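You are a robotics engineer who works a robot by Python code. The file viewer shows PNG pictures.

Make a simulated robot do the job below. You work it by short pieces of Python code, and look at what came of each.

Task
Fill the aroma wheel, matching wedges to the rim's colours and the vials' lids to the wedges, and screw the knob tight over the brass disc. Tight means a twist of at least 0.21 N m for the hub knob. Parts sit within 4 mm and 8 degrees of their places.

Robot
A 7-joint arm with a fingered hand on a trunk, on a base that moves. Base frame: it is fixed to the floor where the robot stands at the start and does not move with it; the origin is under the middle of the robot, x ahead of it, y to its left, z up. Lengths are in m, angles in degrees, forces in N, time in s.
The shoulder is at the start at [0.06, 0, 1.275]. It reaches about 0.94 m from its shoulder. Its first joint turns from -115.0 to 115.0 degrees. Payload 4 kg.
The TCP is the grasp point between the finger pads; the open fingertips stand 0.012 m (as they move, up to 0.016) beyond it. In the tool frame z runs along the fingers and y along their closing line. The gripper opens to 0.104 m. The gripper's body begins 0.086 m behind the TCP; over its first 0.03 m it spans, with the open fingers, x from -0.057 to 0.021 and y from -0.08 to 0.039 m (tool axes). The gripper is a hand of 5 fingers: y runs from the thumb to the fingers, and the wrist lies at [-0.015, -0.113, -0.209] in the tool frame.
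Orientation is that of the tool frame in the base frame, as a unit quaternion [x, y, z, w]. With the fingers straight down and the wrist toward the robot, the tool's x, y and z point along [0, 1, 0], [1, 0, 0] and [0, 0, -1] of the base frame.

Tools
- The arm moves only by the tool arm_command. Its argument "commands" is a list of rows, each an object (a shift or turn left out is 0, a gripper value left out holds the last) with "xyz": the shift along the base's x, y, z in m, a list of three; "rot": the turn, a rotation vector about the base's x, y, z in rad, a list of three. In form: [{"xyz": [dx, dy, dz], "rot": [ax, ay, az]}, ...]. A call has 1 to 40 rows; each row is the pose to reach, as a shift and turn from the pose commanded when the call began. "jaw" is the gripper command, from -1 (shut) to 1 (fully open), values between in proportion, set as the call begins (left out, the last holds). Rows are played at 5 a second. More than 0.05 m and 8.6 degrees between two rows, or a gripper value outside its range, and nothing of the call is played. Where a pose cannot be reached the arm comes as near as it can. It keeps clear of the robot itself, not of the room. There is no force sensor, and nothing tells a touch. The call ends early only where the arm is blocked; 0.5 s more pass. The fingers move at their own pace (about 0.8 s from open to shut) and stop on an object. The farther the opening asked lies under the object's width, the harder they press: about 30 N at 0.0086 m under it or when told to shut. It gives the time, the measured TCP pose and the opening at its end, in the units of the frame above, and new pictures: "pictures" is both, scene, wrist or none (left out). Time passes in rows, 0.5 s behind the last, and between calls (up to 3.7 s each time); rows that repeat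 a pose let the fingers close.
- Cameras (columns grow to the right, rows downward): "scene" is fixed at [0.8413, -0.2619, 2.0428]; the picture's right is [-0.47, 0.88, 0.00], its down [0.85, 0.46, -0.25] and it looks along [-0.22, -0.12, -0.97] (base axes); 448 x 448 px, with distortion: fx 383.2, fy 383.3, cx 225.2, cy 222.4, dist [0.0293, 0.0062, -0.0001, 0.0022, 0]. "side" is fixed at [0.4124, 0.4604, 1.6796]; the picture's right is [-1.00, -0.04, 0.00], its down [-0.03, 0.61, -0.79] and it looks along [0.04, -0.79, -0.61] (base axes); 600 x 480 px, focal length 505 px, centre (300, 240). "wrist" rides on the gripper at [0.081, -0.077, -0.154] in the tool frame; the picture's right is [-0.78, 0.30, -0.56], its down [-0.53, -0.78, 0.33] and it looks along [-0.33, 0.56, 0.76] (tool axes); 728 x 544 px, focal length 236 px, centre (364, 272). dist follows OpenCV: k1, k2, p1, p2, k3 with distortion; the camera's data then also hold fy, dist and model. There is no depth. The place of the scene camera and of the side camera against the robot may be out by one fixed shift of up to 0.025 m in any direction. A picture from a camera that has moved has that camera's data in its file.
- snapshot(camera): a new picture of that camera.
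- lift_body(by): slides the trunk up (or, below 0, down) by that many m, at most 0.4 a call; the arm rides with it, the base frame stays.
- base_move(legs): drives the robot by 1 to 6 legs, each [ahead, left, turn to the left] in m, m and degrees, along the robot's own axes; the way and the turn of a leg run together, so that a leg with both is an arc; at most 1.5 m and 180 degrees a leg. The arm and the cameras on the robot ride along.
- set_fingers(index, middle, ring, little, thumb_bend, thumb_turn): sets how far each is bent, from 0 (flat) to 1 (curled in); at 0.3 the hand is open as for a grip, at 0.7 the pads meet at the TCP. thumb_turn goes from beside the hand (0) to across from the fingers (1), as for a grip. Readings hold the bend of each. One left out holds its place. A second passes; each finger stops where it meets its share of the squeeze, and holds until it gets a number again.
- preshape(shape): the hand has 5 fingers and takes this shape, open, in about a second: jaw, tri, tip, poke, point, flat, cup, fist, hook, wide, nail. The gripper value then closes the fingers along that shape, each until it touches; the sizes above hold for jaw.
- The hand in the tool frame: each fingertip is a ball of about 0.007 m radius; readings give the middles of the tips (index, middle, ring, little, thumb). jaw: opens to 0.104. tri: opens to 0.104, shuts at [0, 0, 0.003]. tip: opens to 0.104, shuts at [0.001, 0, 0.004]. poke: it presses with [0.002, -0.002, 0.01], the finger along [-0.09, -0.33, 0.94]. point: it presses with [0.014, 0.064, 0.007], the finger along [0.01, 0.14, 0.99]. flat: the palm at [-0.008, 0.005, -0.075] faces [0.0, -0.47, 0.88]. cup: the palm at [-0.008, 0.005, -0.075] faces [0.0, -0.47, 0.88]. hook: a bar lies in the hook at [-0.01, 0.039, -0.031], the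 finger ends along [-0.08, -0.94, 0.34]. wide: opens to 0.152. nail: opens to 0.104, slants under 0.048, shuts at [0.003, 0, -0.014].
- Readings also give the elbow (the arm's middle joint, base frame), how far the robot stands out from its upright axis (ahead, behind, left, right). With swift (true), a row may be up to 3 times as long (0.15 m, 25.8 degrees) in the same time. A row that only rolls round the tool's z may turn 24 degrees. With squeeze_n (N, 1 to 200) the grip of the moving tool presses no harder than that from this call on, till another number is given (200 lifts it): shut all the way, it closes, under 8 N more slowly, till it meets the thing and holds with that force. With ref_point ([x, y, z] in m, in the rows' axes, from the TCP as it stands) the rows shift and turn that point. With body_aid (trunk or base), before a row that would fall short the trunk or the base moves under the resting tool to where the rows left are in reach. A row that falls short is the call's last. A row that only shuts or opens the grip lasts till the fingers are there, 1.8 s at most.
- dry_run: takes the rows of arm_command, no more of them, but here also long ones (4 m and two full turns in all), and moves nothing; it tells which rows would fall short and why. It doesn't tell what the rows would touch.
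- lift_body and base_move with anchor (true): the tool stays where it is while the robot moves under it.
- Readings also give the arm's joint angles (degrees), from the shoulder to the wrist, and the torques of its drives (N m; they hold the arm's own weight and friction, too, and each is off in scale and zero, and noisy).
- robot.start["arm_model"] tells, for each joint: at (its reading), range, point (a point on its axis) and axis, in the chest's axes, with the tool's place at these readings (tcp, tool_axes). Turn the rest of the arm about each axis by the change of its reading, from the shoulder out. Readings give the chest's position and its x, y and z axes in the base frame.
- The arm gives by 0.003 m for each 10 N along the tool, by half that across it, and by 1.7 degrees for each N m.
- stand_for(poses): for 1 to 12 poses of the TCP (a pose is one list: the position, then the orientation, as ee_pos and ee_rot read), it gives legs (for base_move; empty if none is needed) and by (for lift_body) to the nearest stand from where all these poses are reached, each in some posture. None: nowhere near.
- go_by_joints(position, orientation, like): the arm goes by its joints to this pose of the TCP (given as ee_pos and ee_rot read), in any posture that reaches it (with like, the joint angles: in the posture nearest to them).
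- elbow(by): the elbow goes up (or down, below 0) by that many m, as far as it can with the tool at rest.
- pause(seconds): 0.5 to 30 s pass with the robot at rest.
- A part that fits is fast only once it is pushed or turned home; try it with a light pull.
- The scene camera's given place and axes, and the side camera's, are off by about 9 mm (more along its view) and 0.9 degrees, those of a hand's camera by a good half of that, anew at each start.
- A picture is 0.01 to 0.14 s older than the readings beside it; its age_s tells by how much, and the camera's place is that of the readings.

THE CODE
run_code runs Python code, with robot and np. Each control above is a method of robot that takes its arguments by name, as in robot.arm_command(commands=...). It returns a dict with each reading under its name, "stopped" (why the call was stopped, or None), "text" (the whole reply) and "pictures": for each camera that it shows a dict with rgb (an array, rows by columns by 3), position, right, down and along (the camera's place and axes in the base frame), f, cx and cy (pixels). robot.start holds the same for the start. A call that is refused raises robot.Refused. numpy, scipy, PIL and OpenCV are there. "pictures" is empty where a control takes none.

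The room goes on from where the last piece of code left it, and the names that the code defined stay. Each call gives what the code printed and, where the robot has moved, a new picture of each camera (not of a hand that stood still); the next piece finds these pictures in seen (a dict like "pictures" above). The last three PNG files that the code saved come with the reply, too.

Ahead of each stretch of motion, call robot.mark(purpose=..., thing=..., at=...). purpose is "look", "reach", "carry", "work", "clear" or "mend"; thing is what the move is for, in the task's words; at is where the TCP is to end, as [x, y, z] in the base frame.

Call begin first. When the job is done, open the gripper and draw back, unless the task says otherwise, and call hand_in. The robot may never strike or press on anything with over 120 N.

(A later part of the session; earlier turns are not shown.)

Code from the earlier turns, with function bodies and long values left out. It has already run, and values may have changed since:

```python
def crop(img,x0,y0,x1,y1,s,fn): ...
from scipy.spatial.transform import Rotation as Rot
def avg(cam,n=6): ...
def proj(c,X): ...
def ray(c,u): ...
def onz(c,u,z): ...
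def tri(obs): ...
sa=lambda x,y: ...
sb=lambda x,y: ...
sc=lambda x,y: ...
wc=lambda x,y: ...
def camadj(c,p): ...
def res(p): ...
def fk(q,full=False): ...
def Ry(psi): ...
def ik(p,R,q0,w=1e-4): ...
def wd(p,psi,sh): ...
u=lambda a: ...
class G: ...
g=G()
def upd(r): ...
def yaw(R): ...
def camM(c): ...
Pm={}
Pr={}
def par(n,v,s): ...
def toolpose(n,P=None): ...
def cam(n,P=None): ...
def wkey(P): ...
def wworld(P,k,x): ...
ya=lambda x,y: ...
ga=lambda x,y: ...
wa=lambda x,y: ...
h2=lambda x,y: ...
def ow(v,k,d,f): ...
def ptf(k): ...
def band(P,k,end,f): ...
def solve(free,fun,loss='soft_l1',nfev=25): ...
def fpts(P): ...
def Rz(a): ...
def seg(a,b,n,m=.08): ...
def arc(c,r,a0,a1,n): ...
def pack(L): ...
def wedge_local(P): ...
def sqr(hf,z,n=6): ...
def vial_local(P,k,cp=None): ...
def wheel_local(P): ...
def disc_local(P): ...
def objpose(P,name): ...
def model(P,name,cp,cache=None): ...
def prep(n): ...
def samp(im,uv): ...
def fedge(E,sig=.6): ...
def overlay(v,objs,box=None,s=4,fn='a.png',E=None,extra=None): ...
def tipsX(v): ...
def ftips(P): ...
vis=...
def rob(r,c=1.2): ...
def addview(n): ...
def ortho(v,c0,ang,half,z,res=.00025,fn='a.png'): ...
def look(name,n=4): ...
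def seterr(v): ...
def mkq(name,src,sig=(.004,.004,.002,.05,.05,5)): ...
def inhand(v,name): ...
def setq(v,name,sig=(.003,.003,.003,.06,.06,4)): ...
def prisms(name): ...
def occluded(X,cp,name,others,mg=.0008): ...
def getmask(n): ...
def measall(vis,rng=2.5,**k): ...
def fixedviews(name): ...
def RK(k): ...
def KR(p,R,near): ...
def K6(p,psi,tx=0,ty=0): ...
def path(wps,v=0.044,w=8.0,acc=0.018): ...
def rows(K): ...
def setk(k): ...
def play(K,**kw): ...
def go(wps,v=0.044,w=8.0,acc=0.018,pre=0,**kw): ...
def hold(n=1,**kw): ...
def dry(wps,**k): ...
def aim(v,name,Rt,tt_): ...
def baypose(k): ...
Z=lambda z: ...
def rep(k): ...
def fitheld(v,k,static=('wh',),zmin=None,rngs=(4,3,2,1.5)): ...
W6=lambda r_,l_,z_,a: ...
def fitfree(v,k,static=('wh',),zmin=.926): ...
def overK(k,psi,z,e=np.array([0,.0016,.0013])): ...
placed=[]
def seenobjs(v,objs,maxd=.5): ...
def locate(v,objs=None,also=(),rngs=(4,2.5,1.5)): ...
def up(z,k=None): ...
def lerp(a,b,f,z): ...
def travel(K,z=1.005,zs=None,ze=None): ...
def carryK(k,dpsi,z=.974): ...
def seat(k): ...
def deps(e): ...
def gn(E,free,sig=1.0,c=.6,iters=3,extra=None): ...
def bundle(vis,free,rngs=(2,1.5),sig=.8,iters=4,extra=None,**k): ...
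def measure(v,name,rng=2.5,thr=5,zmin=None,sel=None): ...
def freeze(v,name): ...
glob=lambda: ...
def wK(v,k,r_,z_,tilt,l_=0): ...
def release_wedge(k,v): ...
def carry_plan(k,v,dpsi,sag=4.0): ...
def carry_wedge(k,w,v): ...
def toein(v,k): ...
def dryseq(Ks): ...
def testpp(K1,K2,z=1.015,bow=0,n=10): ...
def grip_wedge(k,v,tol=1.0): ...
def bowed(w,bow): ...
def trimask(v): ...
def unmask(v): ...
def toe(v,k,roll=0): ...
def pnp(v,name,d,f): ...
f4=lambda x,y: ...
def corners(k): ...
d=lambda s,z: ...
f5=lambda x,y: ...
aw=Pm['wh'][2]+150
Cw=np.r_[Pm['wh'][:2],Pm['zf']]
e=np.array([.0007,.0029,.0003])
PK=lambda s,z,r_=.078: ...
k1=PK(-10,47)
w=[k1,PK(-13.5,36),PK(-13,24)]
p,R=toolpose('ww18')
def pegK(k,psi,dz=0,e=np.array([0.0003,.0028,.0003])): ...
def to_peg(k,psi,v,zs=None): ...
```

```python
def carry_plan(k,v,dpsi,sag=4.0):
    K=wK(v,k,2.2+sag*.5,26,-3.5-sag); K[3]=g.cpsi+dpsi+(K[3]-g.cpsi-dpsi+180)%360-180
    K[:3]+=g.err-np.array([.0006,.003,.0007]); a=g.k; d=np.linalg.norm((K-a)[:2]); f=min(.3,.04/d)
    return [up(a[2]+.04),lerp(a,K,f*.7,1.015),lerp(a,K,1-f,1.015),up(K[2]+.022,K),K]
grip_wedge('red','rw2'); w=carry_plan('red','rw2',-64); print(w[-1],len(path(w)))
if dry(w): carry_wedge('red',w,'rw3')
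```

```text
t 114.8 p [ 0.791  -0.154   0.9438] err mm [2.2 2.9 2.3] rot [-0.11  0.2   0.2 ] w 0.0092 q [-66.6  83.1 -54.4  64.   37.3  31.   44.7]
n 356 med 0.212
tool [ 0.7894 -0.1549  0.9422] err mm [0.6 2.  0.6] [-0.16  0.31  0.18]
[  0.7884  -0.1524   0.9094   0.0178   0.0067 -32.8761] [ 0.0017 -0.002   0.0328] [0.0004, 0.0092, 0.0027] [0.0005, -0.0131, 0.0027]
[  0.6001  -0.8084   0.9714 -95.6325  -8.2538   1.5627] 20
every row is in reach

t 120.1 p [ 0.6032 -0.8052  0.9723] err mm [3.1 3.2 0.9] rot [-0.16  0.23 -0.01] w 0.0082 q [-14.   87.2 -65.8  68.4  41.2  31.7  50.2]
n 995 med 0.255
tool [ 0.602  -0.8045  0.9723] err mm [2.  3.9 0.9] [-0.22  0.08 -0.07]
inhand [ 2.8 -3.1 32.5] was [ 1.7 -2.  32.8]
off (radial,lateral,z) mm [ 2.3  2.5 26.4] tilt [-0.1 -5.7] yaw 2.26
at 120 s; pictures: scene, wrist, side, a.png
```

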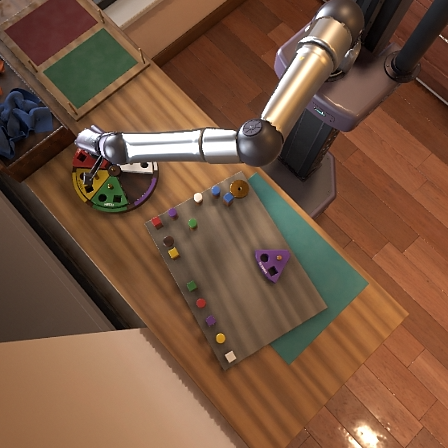

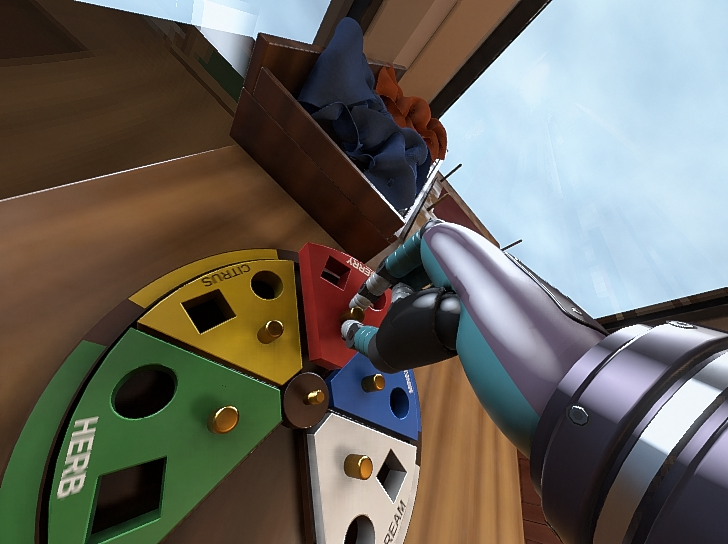

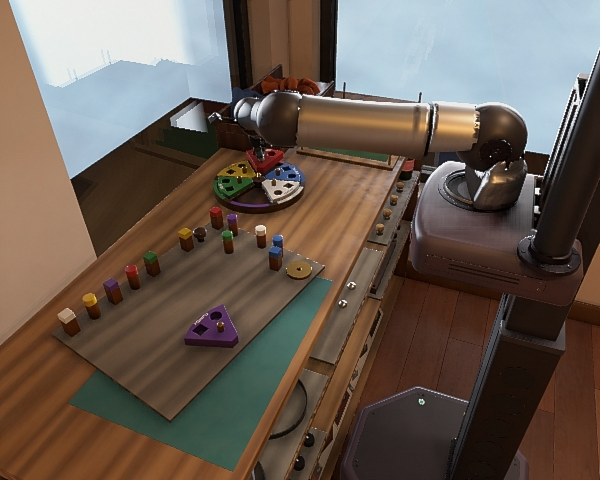

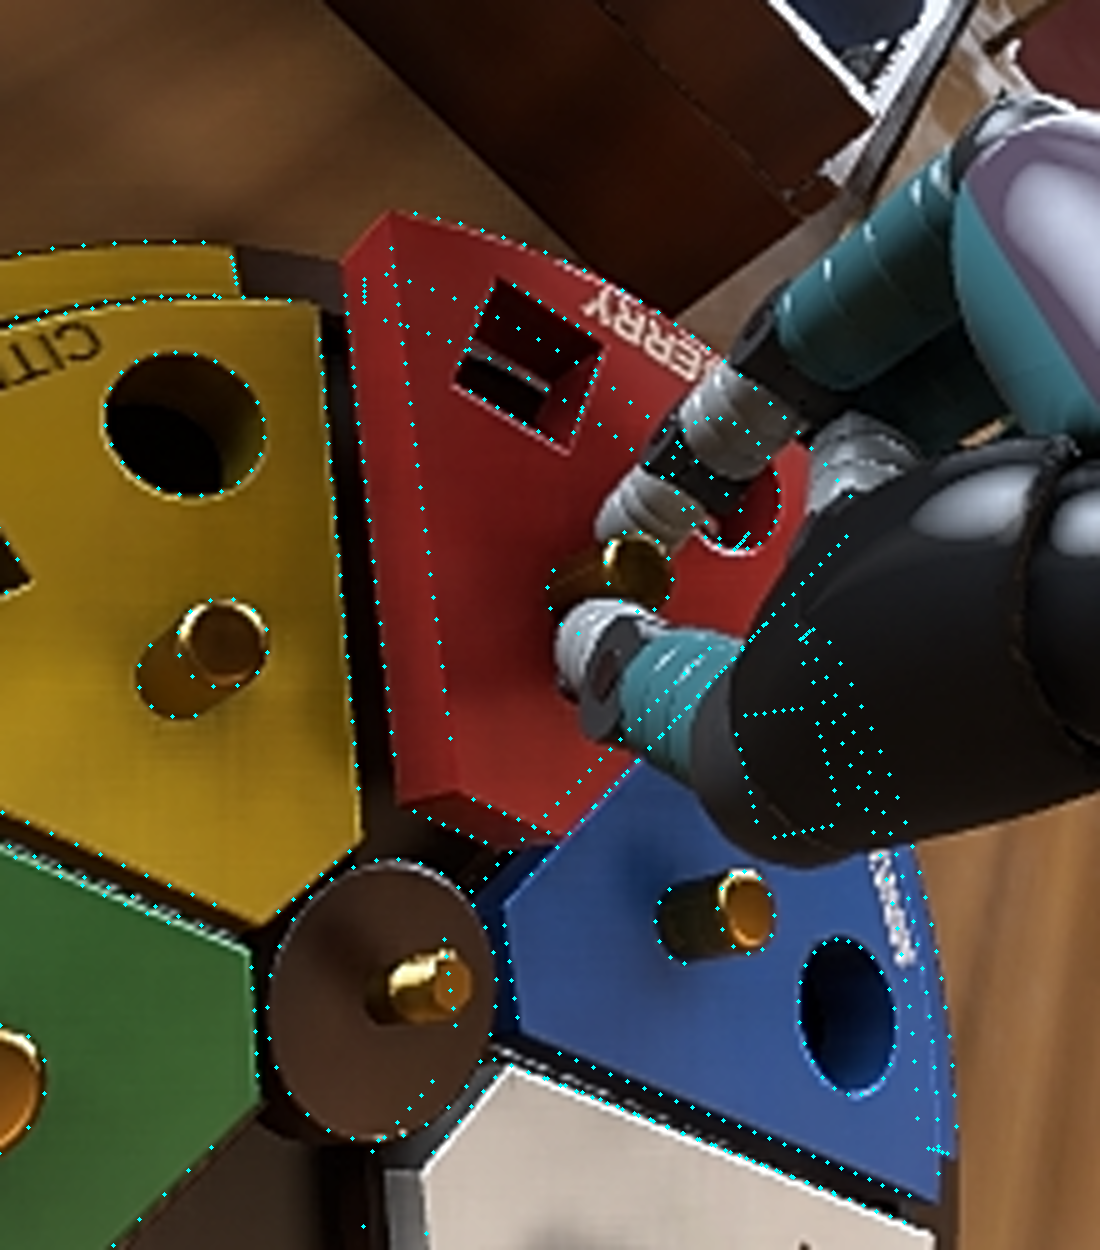

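```python
def toein(v,k):
    w=[wK(v,k,2.8,21,-4.5),wK(v,k,2.8,15,-4.3),wK(v,k,2.6,8.2,-4.3),wK(v,k,-.2,6.6,-3.6),wK(v,k,-.2,1.0,-.3)]
    if not dry(w,acc=.005,v=.008,w=2.5): raise RuntimeError('dry')
    return go(w,acc=.005,v=.008,w=2.5)
bundle({'rw3':['q_red','wh']+placed},['v_rw3','q_red']+placed,(2,1.5)); rep('red'); inhand('rw3','q_red'); vis['rw3']=[freeze('rw3','q_red'),'wh']+placed
r=toein('rw3','red')
fitheld('rw5','red',['wh']+placed,zmin=.925); rep('red')
overlay('rw5',['q_red'],(230,200,450,450),5,'a.png')
```

```text
n 672 med 0.14
off (radial,lateral,z) mm [ 2.2  2.8 26.6] tilt [ 0.3 -5.2] yaw 2.22
every row is in reach

t 121.6 p [ 0.6    -0.8046  0.9507] err mm [2.6 3.7 4.9] rot [-0.15 -0.15  0.35] w 0.0078 q [-10.3  87.3 -62.8  65.   41.9  34.5  49.7]
n 793 med 0.184
tool [ 0.5983 -0.8037  0.9495] err mm [0.9 4.6 3.6] [-0.07 -0.19  0.34]
inhand [ 3.4  0.1 33.1] was [ 3.1 -3.4 32.3]
off (radial,lateral,z) mm [ 2.4 -0.8  3.1] tilt [ 0.7 -7.9] yaw -0.38
at 122 s; pictures: scene, wrist, side, a.png
```

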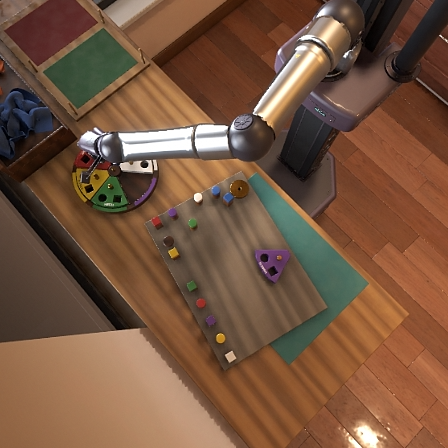

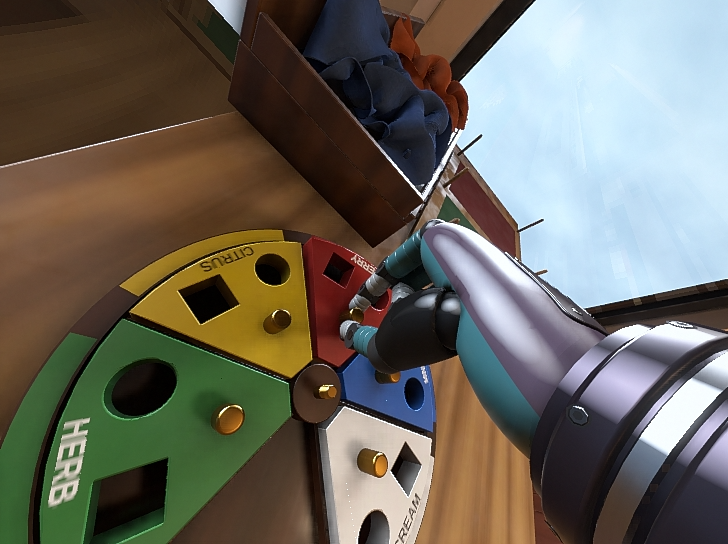

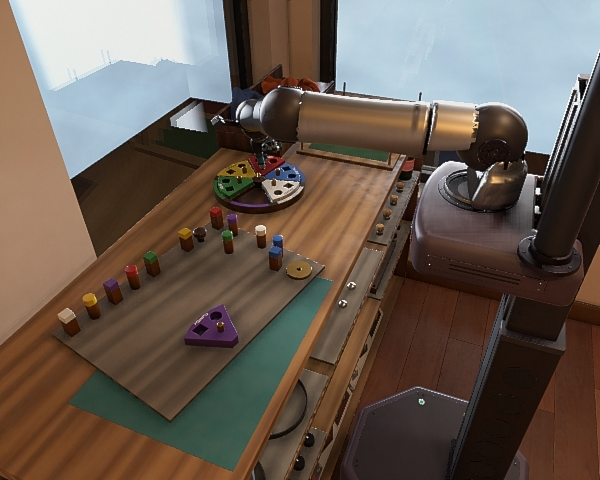

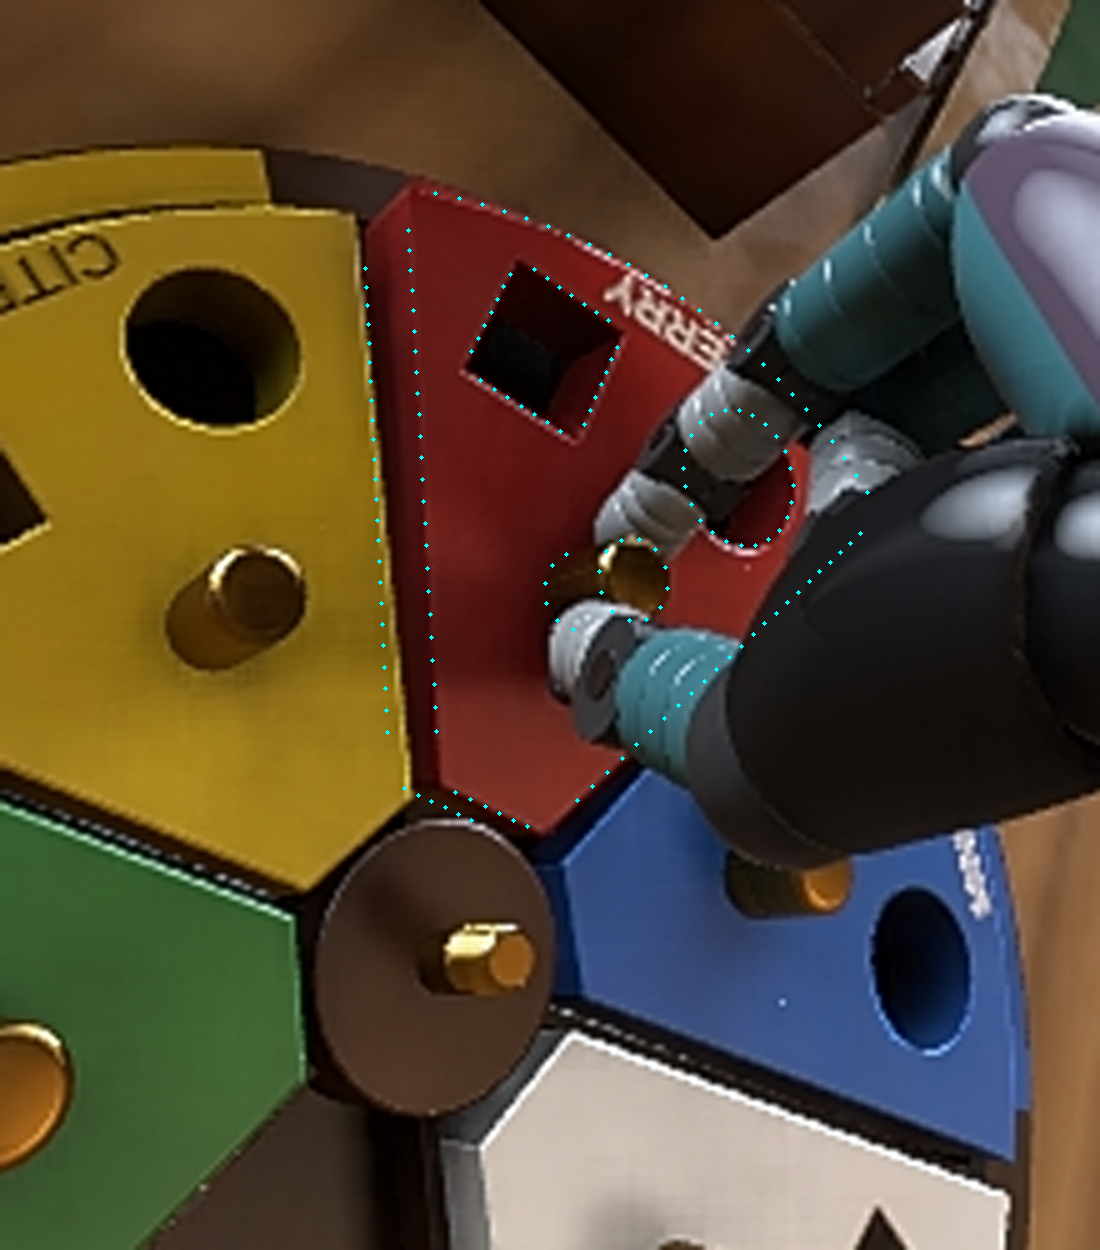

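```python
a=Pm['wh'][2]+300; k0=g.k.copy(); robot.mark(purpose="mend",thing="red wedge",at=g.cp.tolist())
r=go([k0+W6(-.8,.4,4.2,a),k0+W6(-2.2,.6,4.2,a),k0+W6(-.3,.6,.3,a)],acc=.003,v=.004)
fitheld('rw6','red',['wh']+placed,zmin=.925); rep('red'); print(r['fingertips'][0],r['fingertips'][4])
overlay('rw6',['q_red'],(230,200,450,450),5,'a.png')
```

```text
t 122.9 p [ 0.6006 -0.8037  0.949 ] err mm [2.6 4.4 2.9] rot [ 0.09 -0.05  0.35] w 0.0001 q [-10.1  87.5 -62.7  64.6  41.9  34.6  49.9]
n 657 med 0.167
tool [ 0.5991 -0.8048  0.9473] err mm [1.  3.3 1.2] [ 0.02 -0.11  0.32]
inhand [ 5.5 -2.1 29.7] was [ 3.4  0.1 33.1]
off (radial,lateral,z) mm [1.  2.3 4.1] tilt [  2.3 -11.6] yaw 5.54
[0.0021, 0.0029, 0.0044] [-0.0037, -0.0041, 0.004]
at 123 s; pictures: scene, wrist, side, a.png
```

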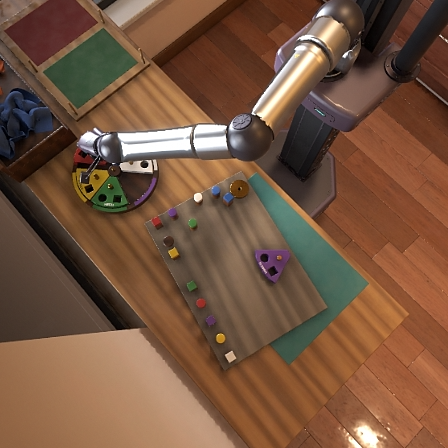

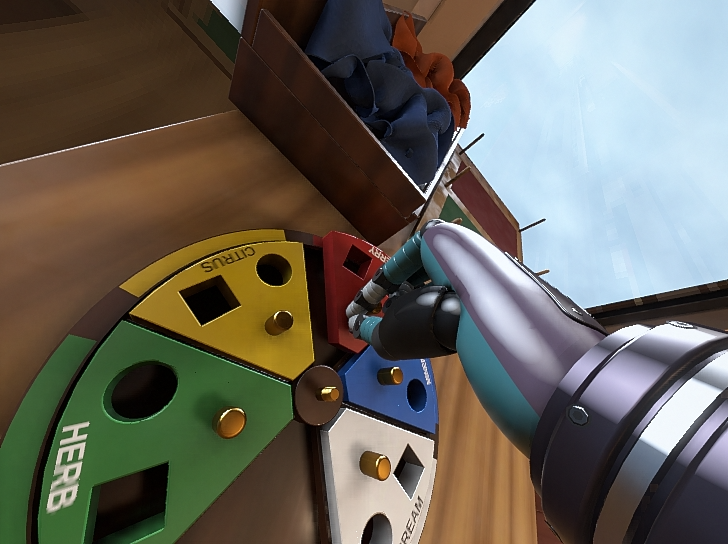

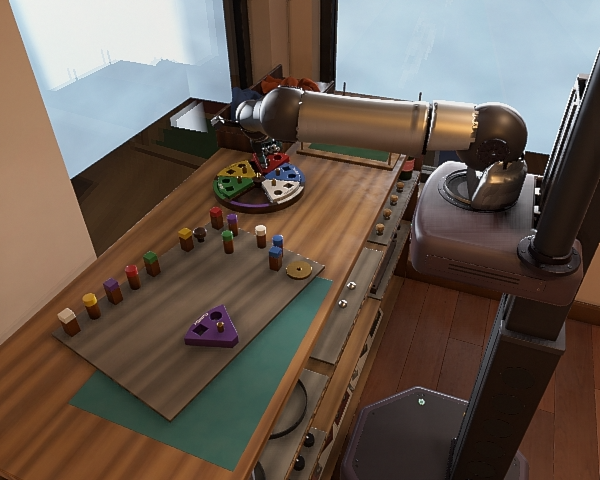

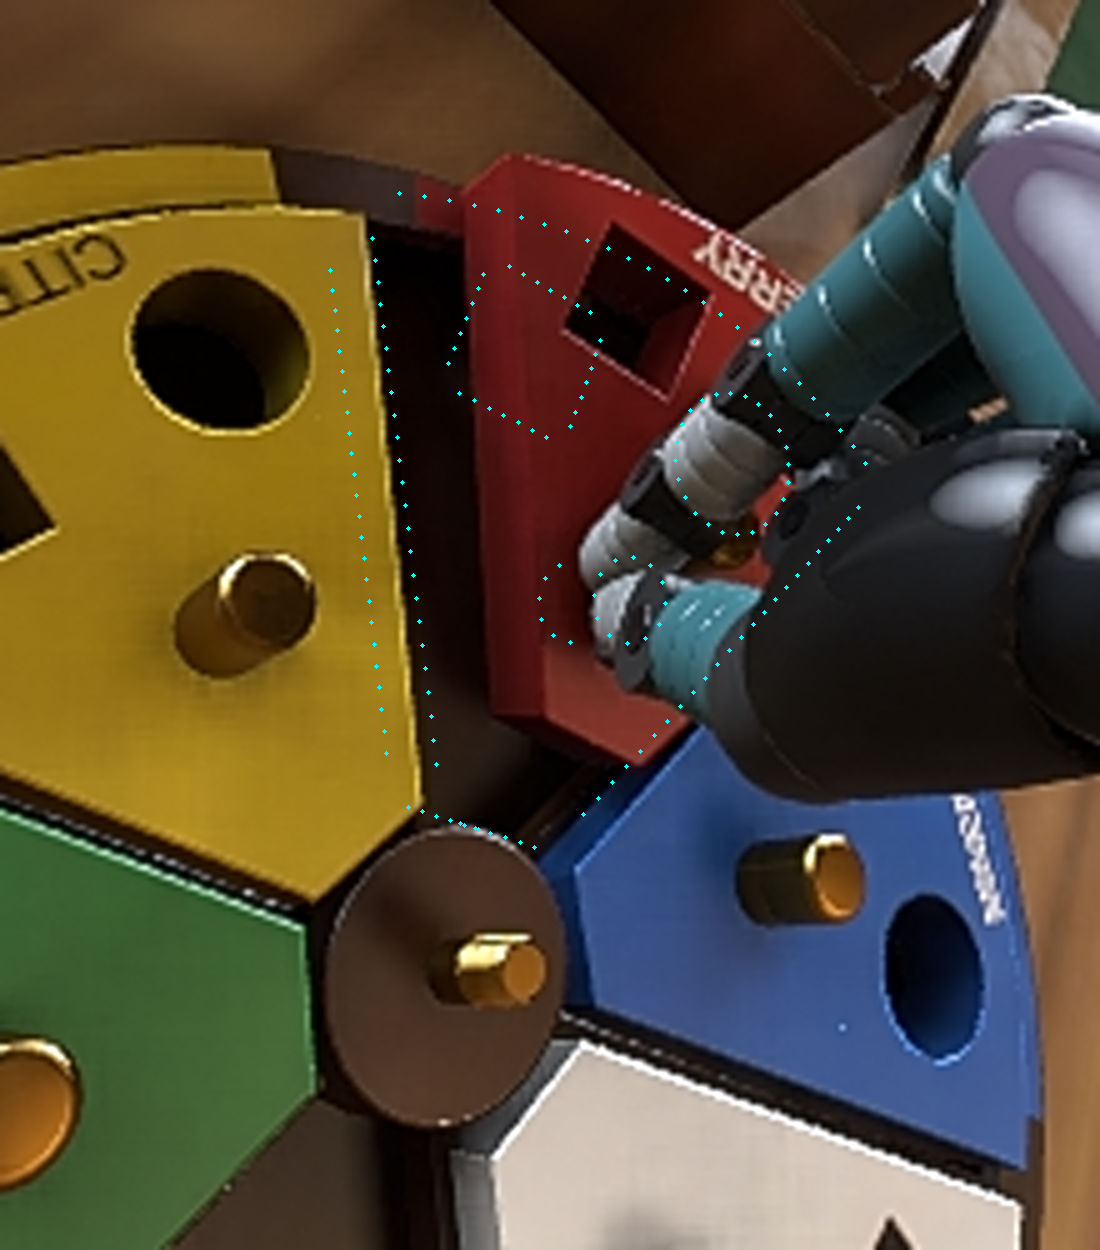

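```python
f5=lambda x,y:(230+x/5,200+y/5)
pnp('rw6','q_red',dict(ol=(512,155),sol=(611,222),sor=(712,296),sir=(668,400),sil=(563,330),il=(544,715),ir=(640,766),ilb=(493,712)),f5); rep('red')
bundle({'rw6':['q_red'],'Drw6':['q_red']},['q_red'],(2,1.5),zmin=.926); rep('red'); corners('red'); seterr('rw6'); print(g.r['fingertips'],g.k)
R,t=objpose(Pm,'q_red'); p,Rt_=toolpose('rw6'); print('peg base/top in tool',Rt_.T@(t+R@[0,0,.0193]-p),Rt_.T@(t+R@[0,0,.036]-p))
overlay('rw6',['q_red'],(280,210,440,390),6,'a.png',extra=tipsX('rw6'))
overlay('Drw6',['q_red'],(220,130,320,220),11,'b.png')
```

```text
[-0.3  0.1  0.5  0.4 -0.1 -0.3  0.1 -0.2  0.1 -0.3  0.2  0.2 -0.4 -0.4 -0.1  0.4]
off (radial,lateral,z) mm [ 19.2 -12.1   4.4] tilt [  0.  -10.2] yaw -0.55
n 180 med 0.276
off (radial,lateral,z) mm [ 19.5 -11.7   4.9] tilt [  1.  -11.2] yaw 0.67
{'ol': array([ 17.9, -11.3,  14.4]), 'or': array([ 19.4, -11.3,  12.6]), 'il': array([ 20.1, -12.1,  -1.9]), 'ir': array([ 20.3, -12.1,  -2.2])}
tool [ 0.5991 -0.8048  0.9473] err mm [1.  3.3 1.2] [ 0.02 -0.11  0.32]
[[0.0021, 0.0029, 0.0044], [-0.0086, -0.0037, -0.0491], [-0.0253, -0.0072, -0.0574], [-0.0359, -0.0071, -0.063], [-0.0037, -0.0041, 0.004]] [  0.598   -0.8081   0.9461 -97.8075  -3.3228   1.4319]
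peg base/top in tool [-0.0088  0.0142  0.0112] [-0.0094  0.0119 -0.0054]
at 123 s; pictures: a.png, b.png
```

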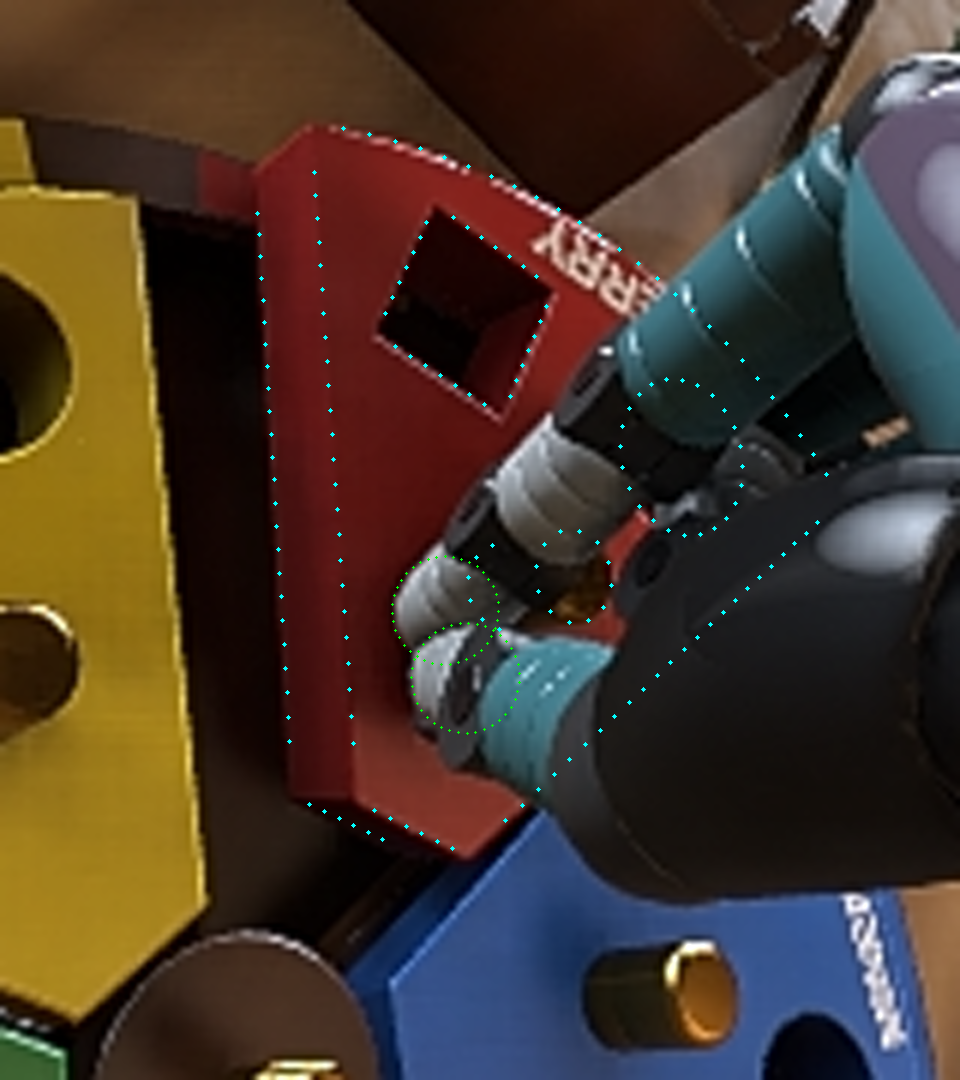

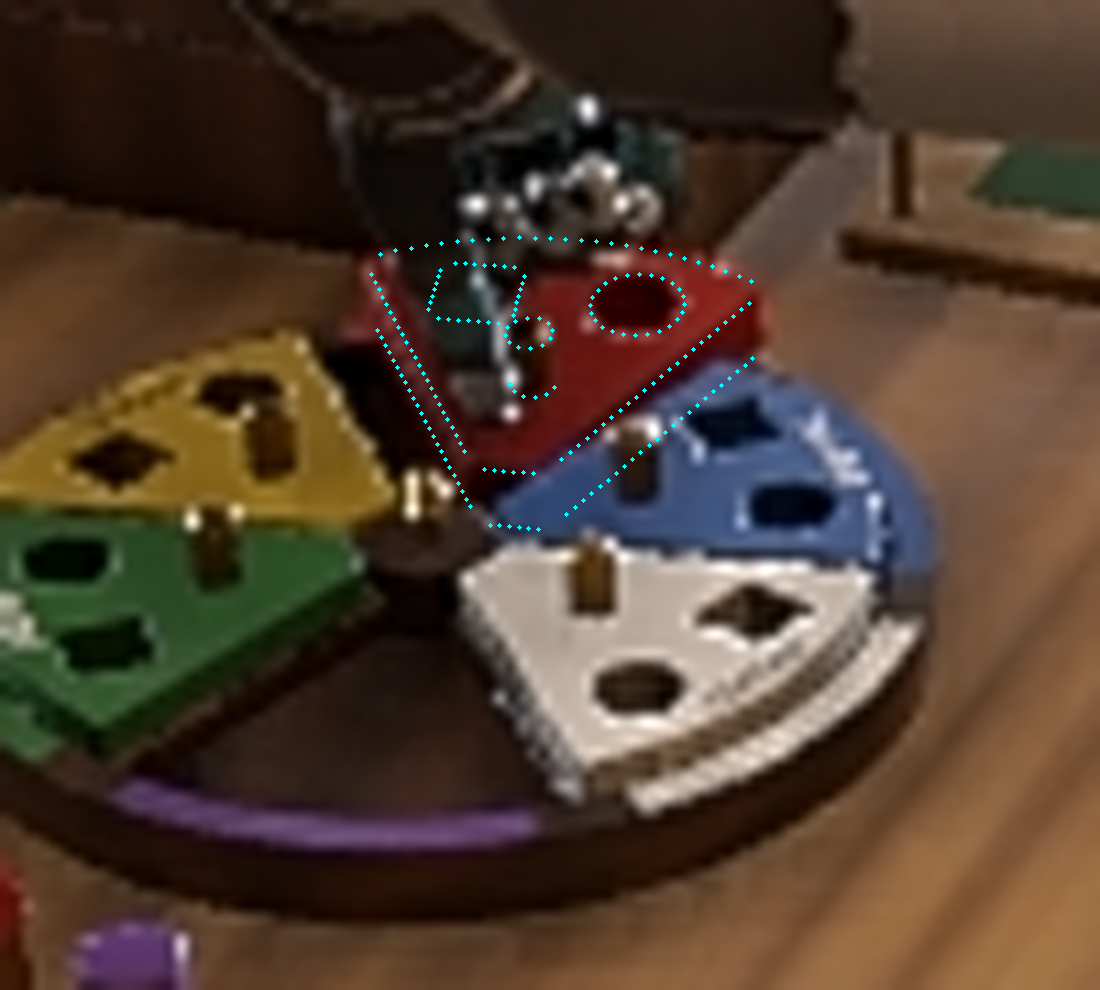

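```python
Pm['q_red'][:]=(Pm['q_red']+np.r_[0,0,0,0,0,0]); Rw,t=objpose(Pm,'q_red')
Rg=Rz(Pm['q_red'][5])@Rot.from_euler('y',-8,degrees=True).as_matrix()@Ry(0); pg=t+Rw@[0,0,.0330]-Rg@[.0006,-.001,0]
K=KR(pg-np.array([.0012,.0036,.0008]),Rg,-97); print(K)
robot.mark(purpose="mend",thing="red wedge",at=K[:3].tolist())
k1=g.k.copy(); k1[:3]+=g.cR@[.004,0,0]+[0,0,.008]; k2=k1+Z(.018)
go([k1,k2],acc=.008)
K1=K.copy(); K1[:3]+=Rw@[0,0,.023]
go([K1,K],jaw=-.45,acc=.008)
fitfree('rw7','red',['wh']+placed,zmin=.926); rep('red'); Rw,t=objpose(Pm,'q_red'); p,R=toolpose('rw7'); g.off=R.T@(t+Rw@[0,0,.0323]-p)*1e3; print(g.off)
overlay('rw7',['q_red'],(240,200,440,420),5,'a.png',extra=tipsX('rw7'))
```

```text
[  0.5864  -0.8202   0.9499 -95.5969  -7.9619   0.7802]
t 124.4 p [ 0.6048 -0.8045  0.9746] err mm [2.8 4.1 2.5] rot [ 0.09 -0.05  0.23] w 0.0001 q [-10.7  85.3 -64.3  65.2  42.3  36.8  48.3]
t 126.1 p [ 0.587  -0.8165  0.9518] err mm [0.6 3.7 1.9] rot [ 0.19 -0.06 -0.03] w 0.0298 q [-11.4  88.  -63.4  68.8  43.   27.9  47.9]
n 754 med 0.188
tool [ 0.5864 -0.8173  0.9504] err mm [-0.1  2.9  0.5] [ 0.34 -0.07 -0.1 ]
off (radial,lateral,z) mm [ 19.7 -11.7   4.4] tilt [ -0.3 -11.4] yaw 0.16
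[ 2.5811 -1.7783  0.8262]
at 126 s; pictures: scene, wrist, side, a.png
```

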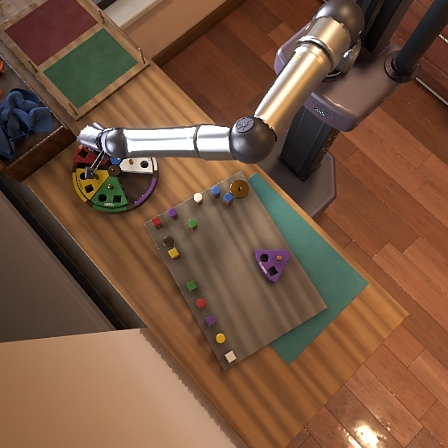

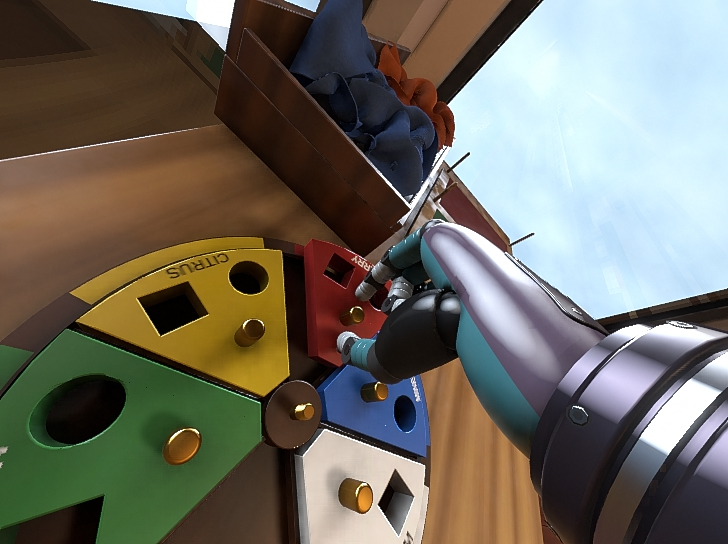

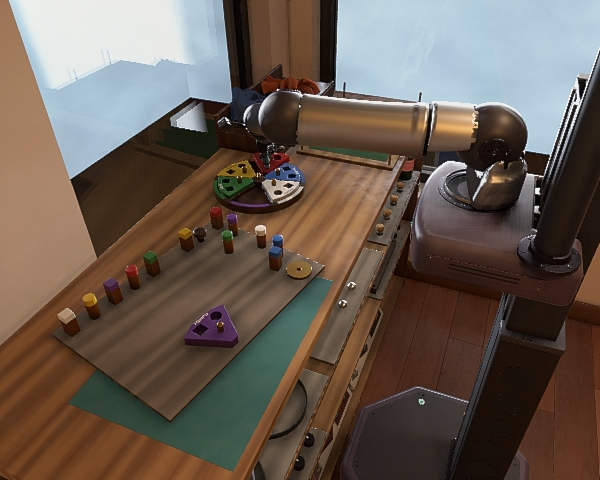

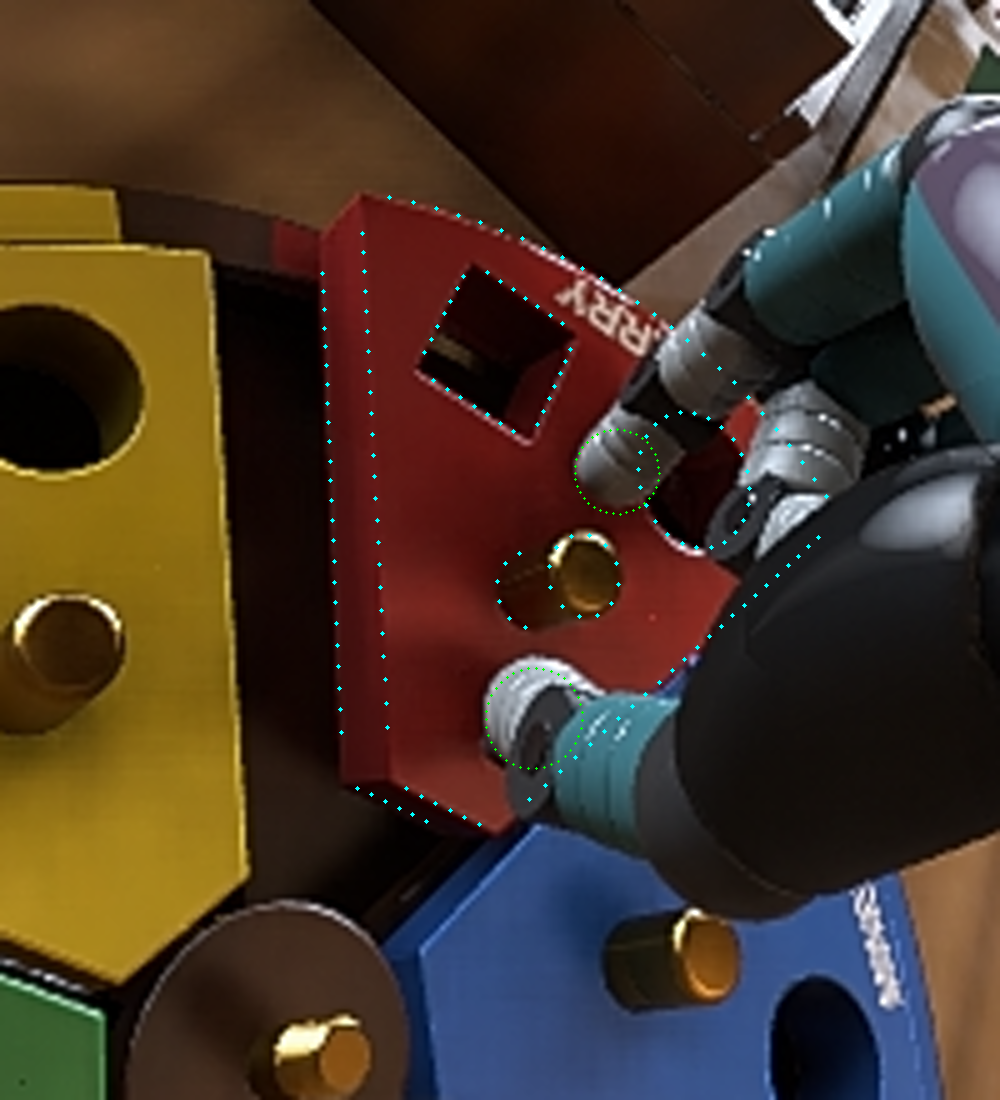

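```python
kk=g.k.copy(); kk[:3]+=g.cR@np.array([.0019,-.0005,.0004]); play([kk]*5,jaw=-.885,squeeze_n=6); print(g.r['fingertips'][0],g.r['fingertips'][4])
Rw,t=objpose(Pm,'q_red'); Rt,tt_=baypose('red'); gp=Rt.T@(t+Rw@[0,0,.028]-tt_)*1e3; print(gp)
k0=g.k.copy(); a=Pm['wh'][2]+300
k1=k0+W6(1.5-gp[0],-1.6-gp[1],0,a); k2=k0+W6(-3.4-gp[0],0-gp[1],-.4,a)
for k_,f in((k1,.8),(k2,.7)): k_[4:]*=f
go([k1,k2],acc=.003,v=.006,w=2)
print(g.r['fingertips'][0],g.r['fingertips'][4]); inhand('rw7','q_red'); g.ht-=[.0019,-.0005,.0004]
fitheld('rw8','red',['wh']+placed,zmin=.926,rngs=(6,4,3,2,1.5)); rep('red'); corners('red')
overlay('rw8',['q_red'],(240,200,440,420),5,'a.png')
```

```text
t 127.6 p [ 0.5899 -0.8171  0.9501] err mm [1.5 2.8 0.6] rot [ 0.19 -0.06 -0.03] w 0.0153 q [-11.4  88.3 -63.5  68.3  43.   28.3  48.4]
[0.0005, 0.011, 0.0037] [-0.0001, -0.0131, 0.0022]
[ 14.1438 -11.5239  31.8447]
t 129.2 p [ 0.6023 -0.8003  0.9506] err mm [0.6 3.4 1.5] rot [-0.14 -0.15 -0.02] w 0.0152 q [-12.3  87.4 -62.9  67.6  42.7  30.7  48.8]
[0.0005, 0.011, 0.0037] [-0.0001, -0.0131, 0.0022]
n 820 med 0.179
tool [ 0.602  -0.8008  0.95  ] err mm [0.2 2.9 0.9] [-0.06 -0.    0.06]
inhand [-0.8  0.4 33.1] was [ 0.4  0.8 32.7]
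off (radial,lateral,z) mm [ 0.6 -1.1  3.8] tilt [-1.7 -6.1] yaw 0.49
{'ol': array([-0.1, -0.7,  6.8]), 'or': array([ 0.7, -0.6, 10.2]), 'il': array([ 0.7, -1.5, -0.3]), 'ir': array([ 0.8, -1.4,  0.3])}
at 129 s; pictures: scene, wrist, side, a.png
```

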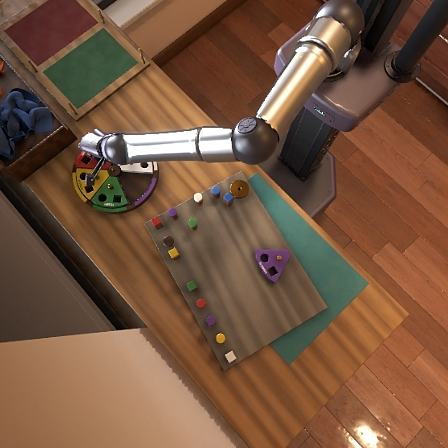

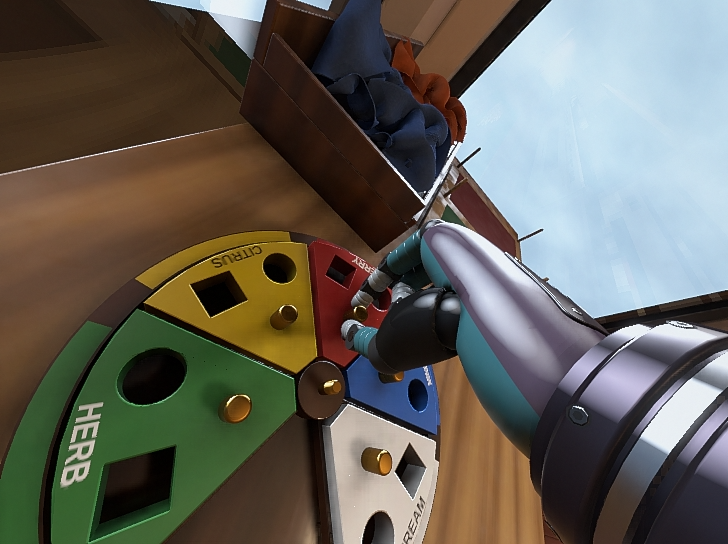

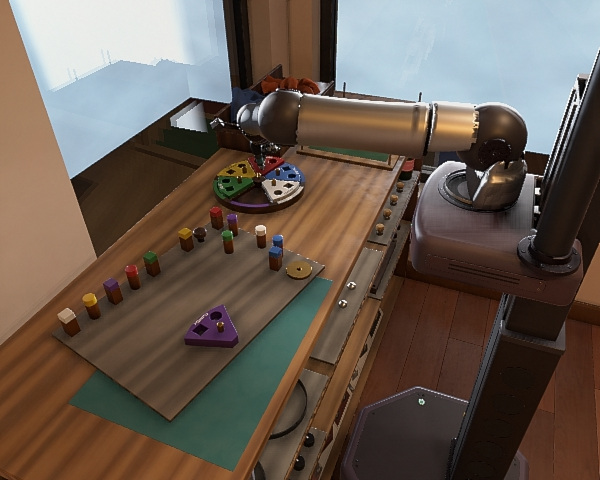

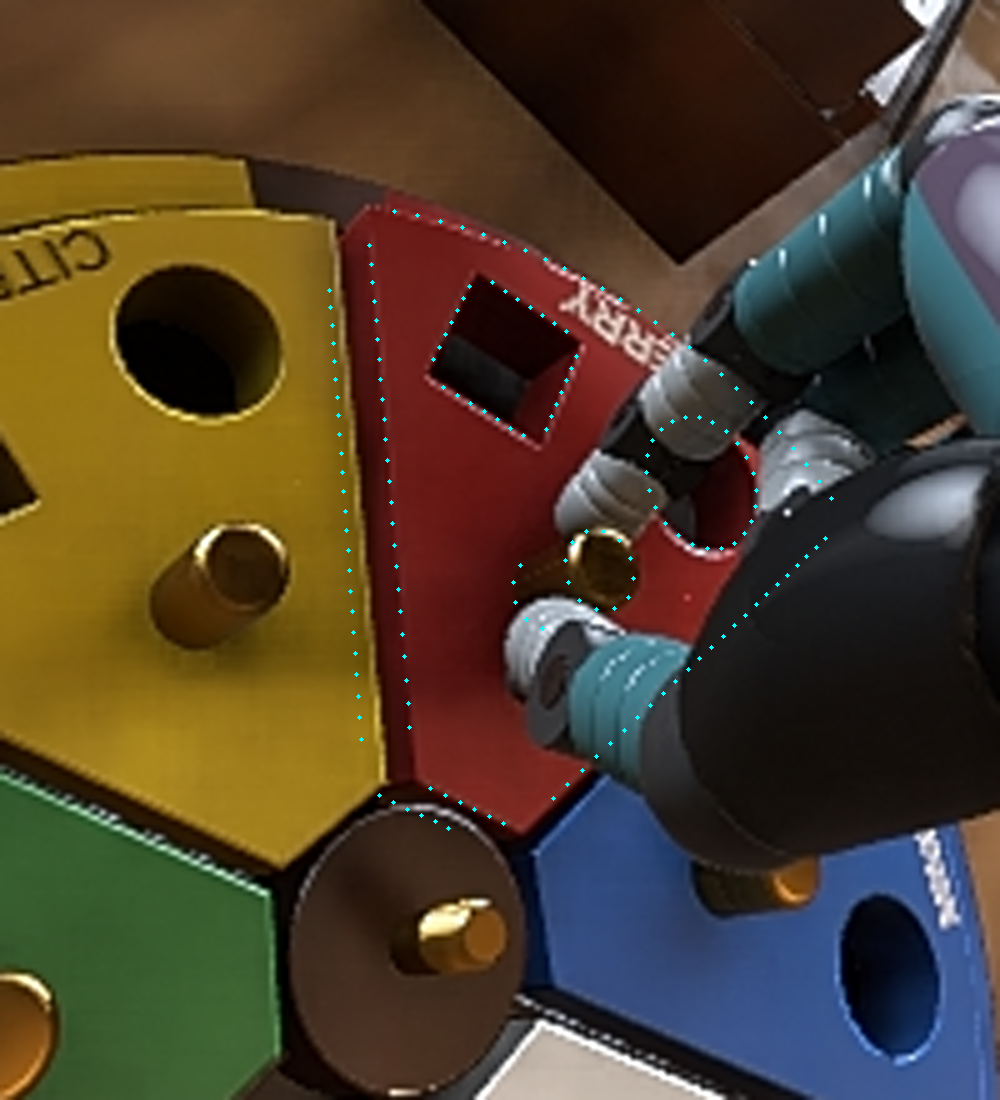

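```python
k0=g.k.copy()
go([k0+W6(-1.5,1.1,-.3,a)],acc=.002,v=.003)
hold(1,jaw=-.45)
Pm['q_red'][:]=[*baypose('red')[1]+[0,0,.001],0,0,a]
fitfree('rw9','red',['wh']+placed); rep('red'); corners('red')
overlay('rw9',['q_red'],(240,200,440,420),5,'a.png'); overlay('Drw9',['q_red'],(220,130,320,220),11,'b.png')
```

```text
t 129.8 p [ 0.6032 -0.7993  0.9499] err mm [0.2 3.1 1.1] rot [-0.02  0.08  0.09] w 0.0151 q [-12.3  87.6 -63.   67.4  42.7  30.8  49. ]
t 131.5 p [ 0.6045 -0.7996  0.9495] err mm [1.5 2.8 0.7] rot [-0.02 -0.04  0.09] w 0.0303 q [-12.4  87.6 -63.   67.3  42.7  30.9  49.1]
n 816 med 0.187
tool [ 0.6037 -0.799   0.949 ] err mm [0.7 3.3 0.3] [-0.   -0.04  0.07]
off (radial,lateral,z) mm [-1.3 -0.2 -0.7] tilt [ 0.2 -0.5] yaw 0.43
{'ol': array([-1.7,  0.1, -0.1]), 'or': array([-0.9,  0.1, -0.4]), 'il': array([-1.4, -0.5, -1. ]), 'ir': array([-1.2, -0.5, -1. ])}
at 131 s; pictures: scene, wrist, side, a.png, b.png
```

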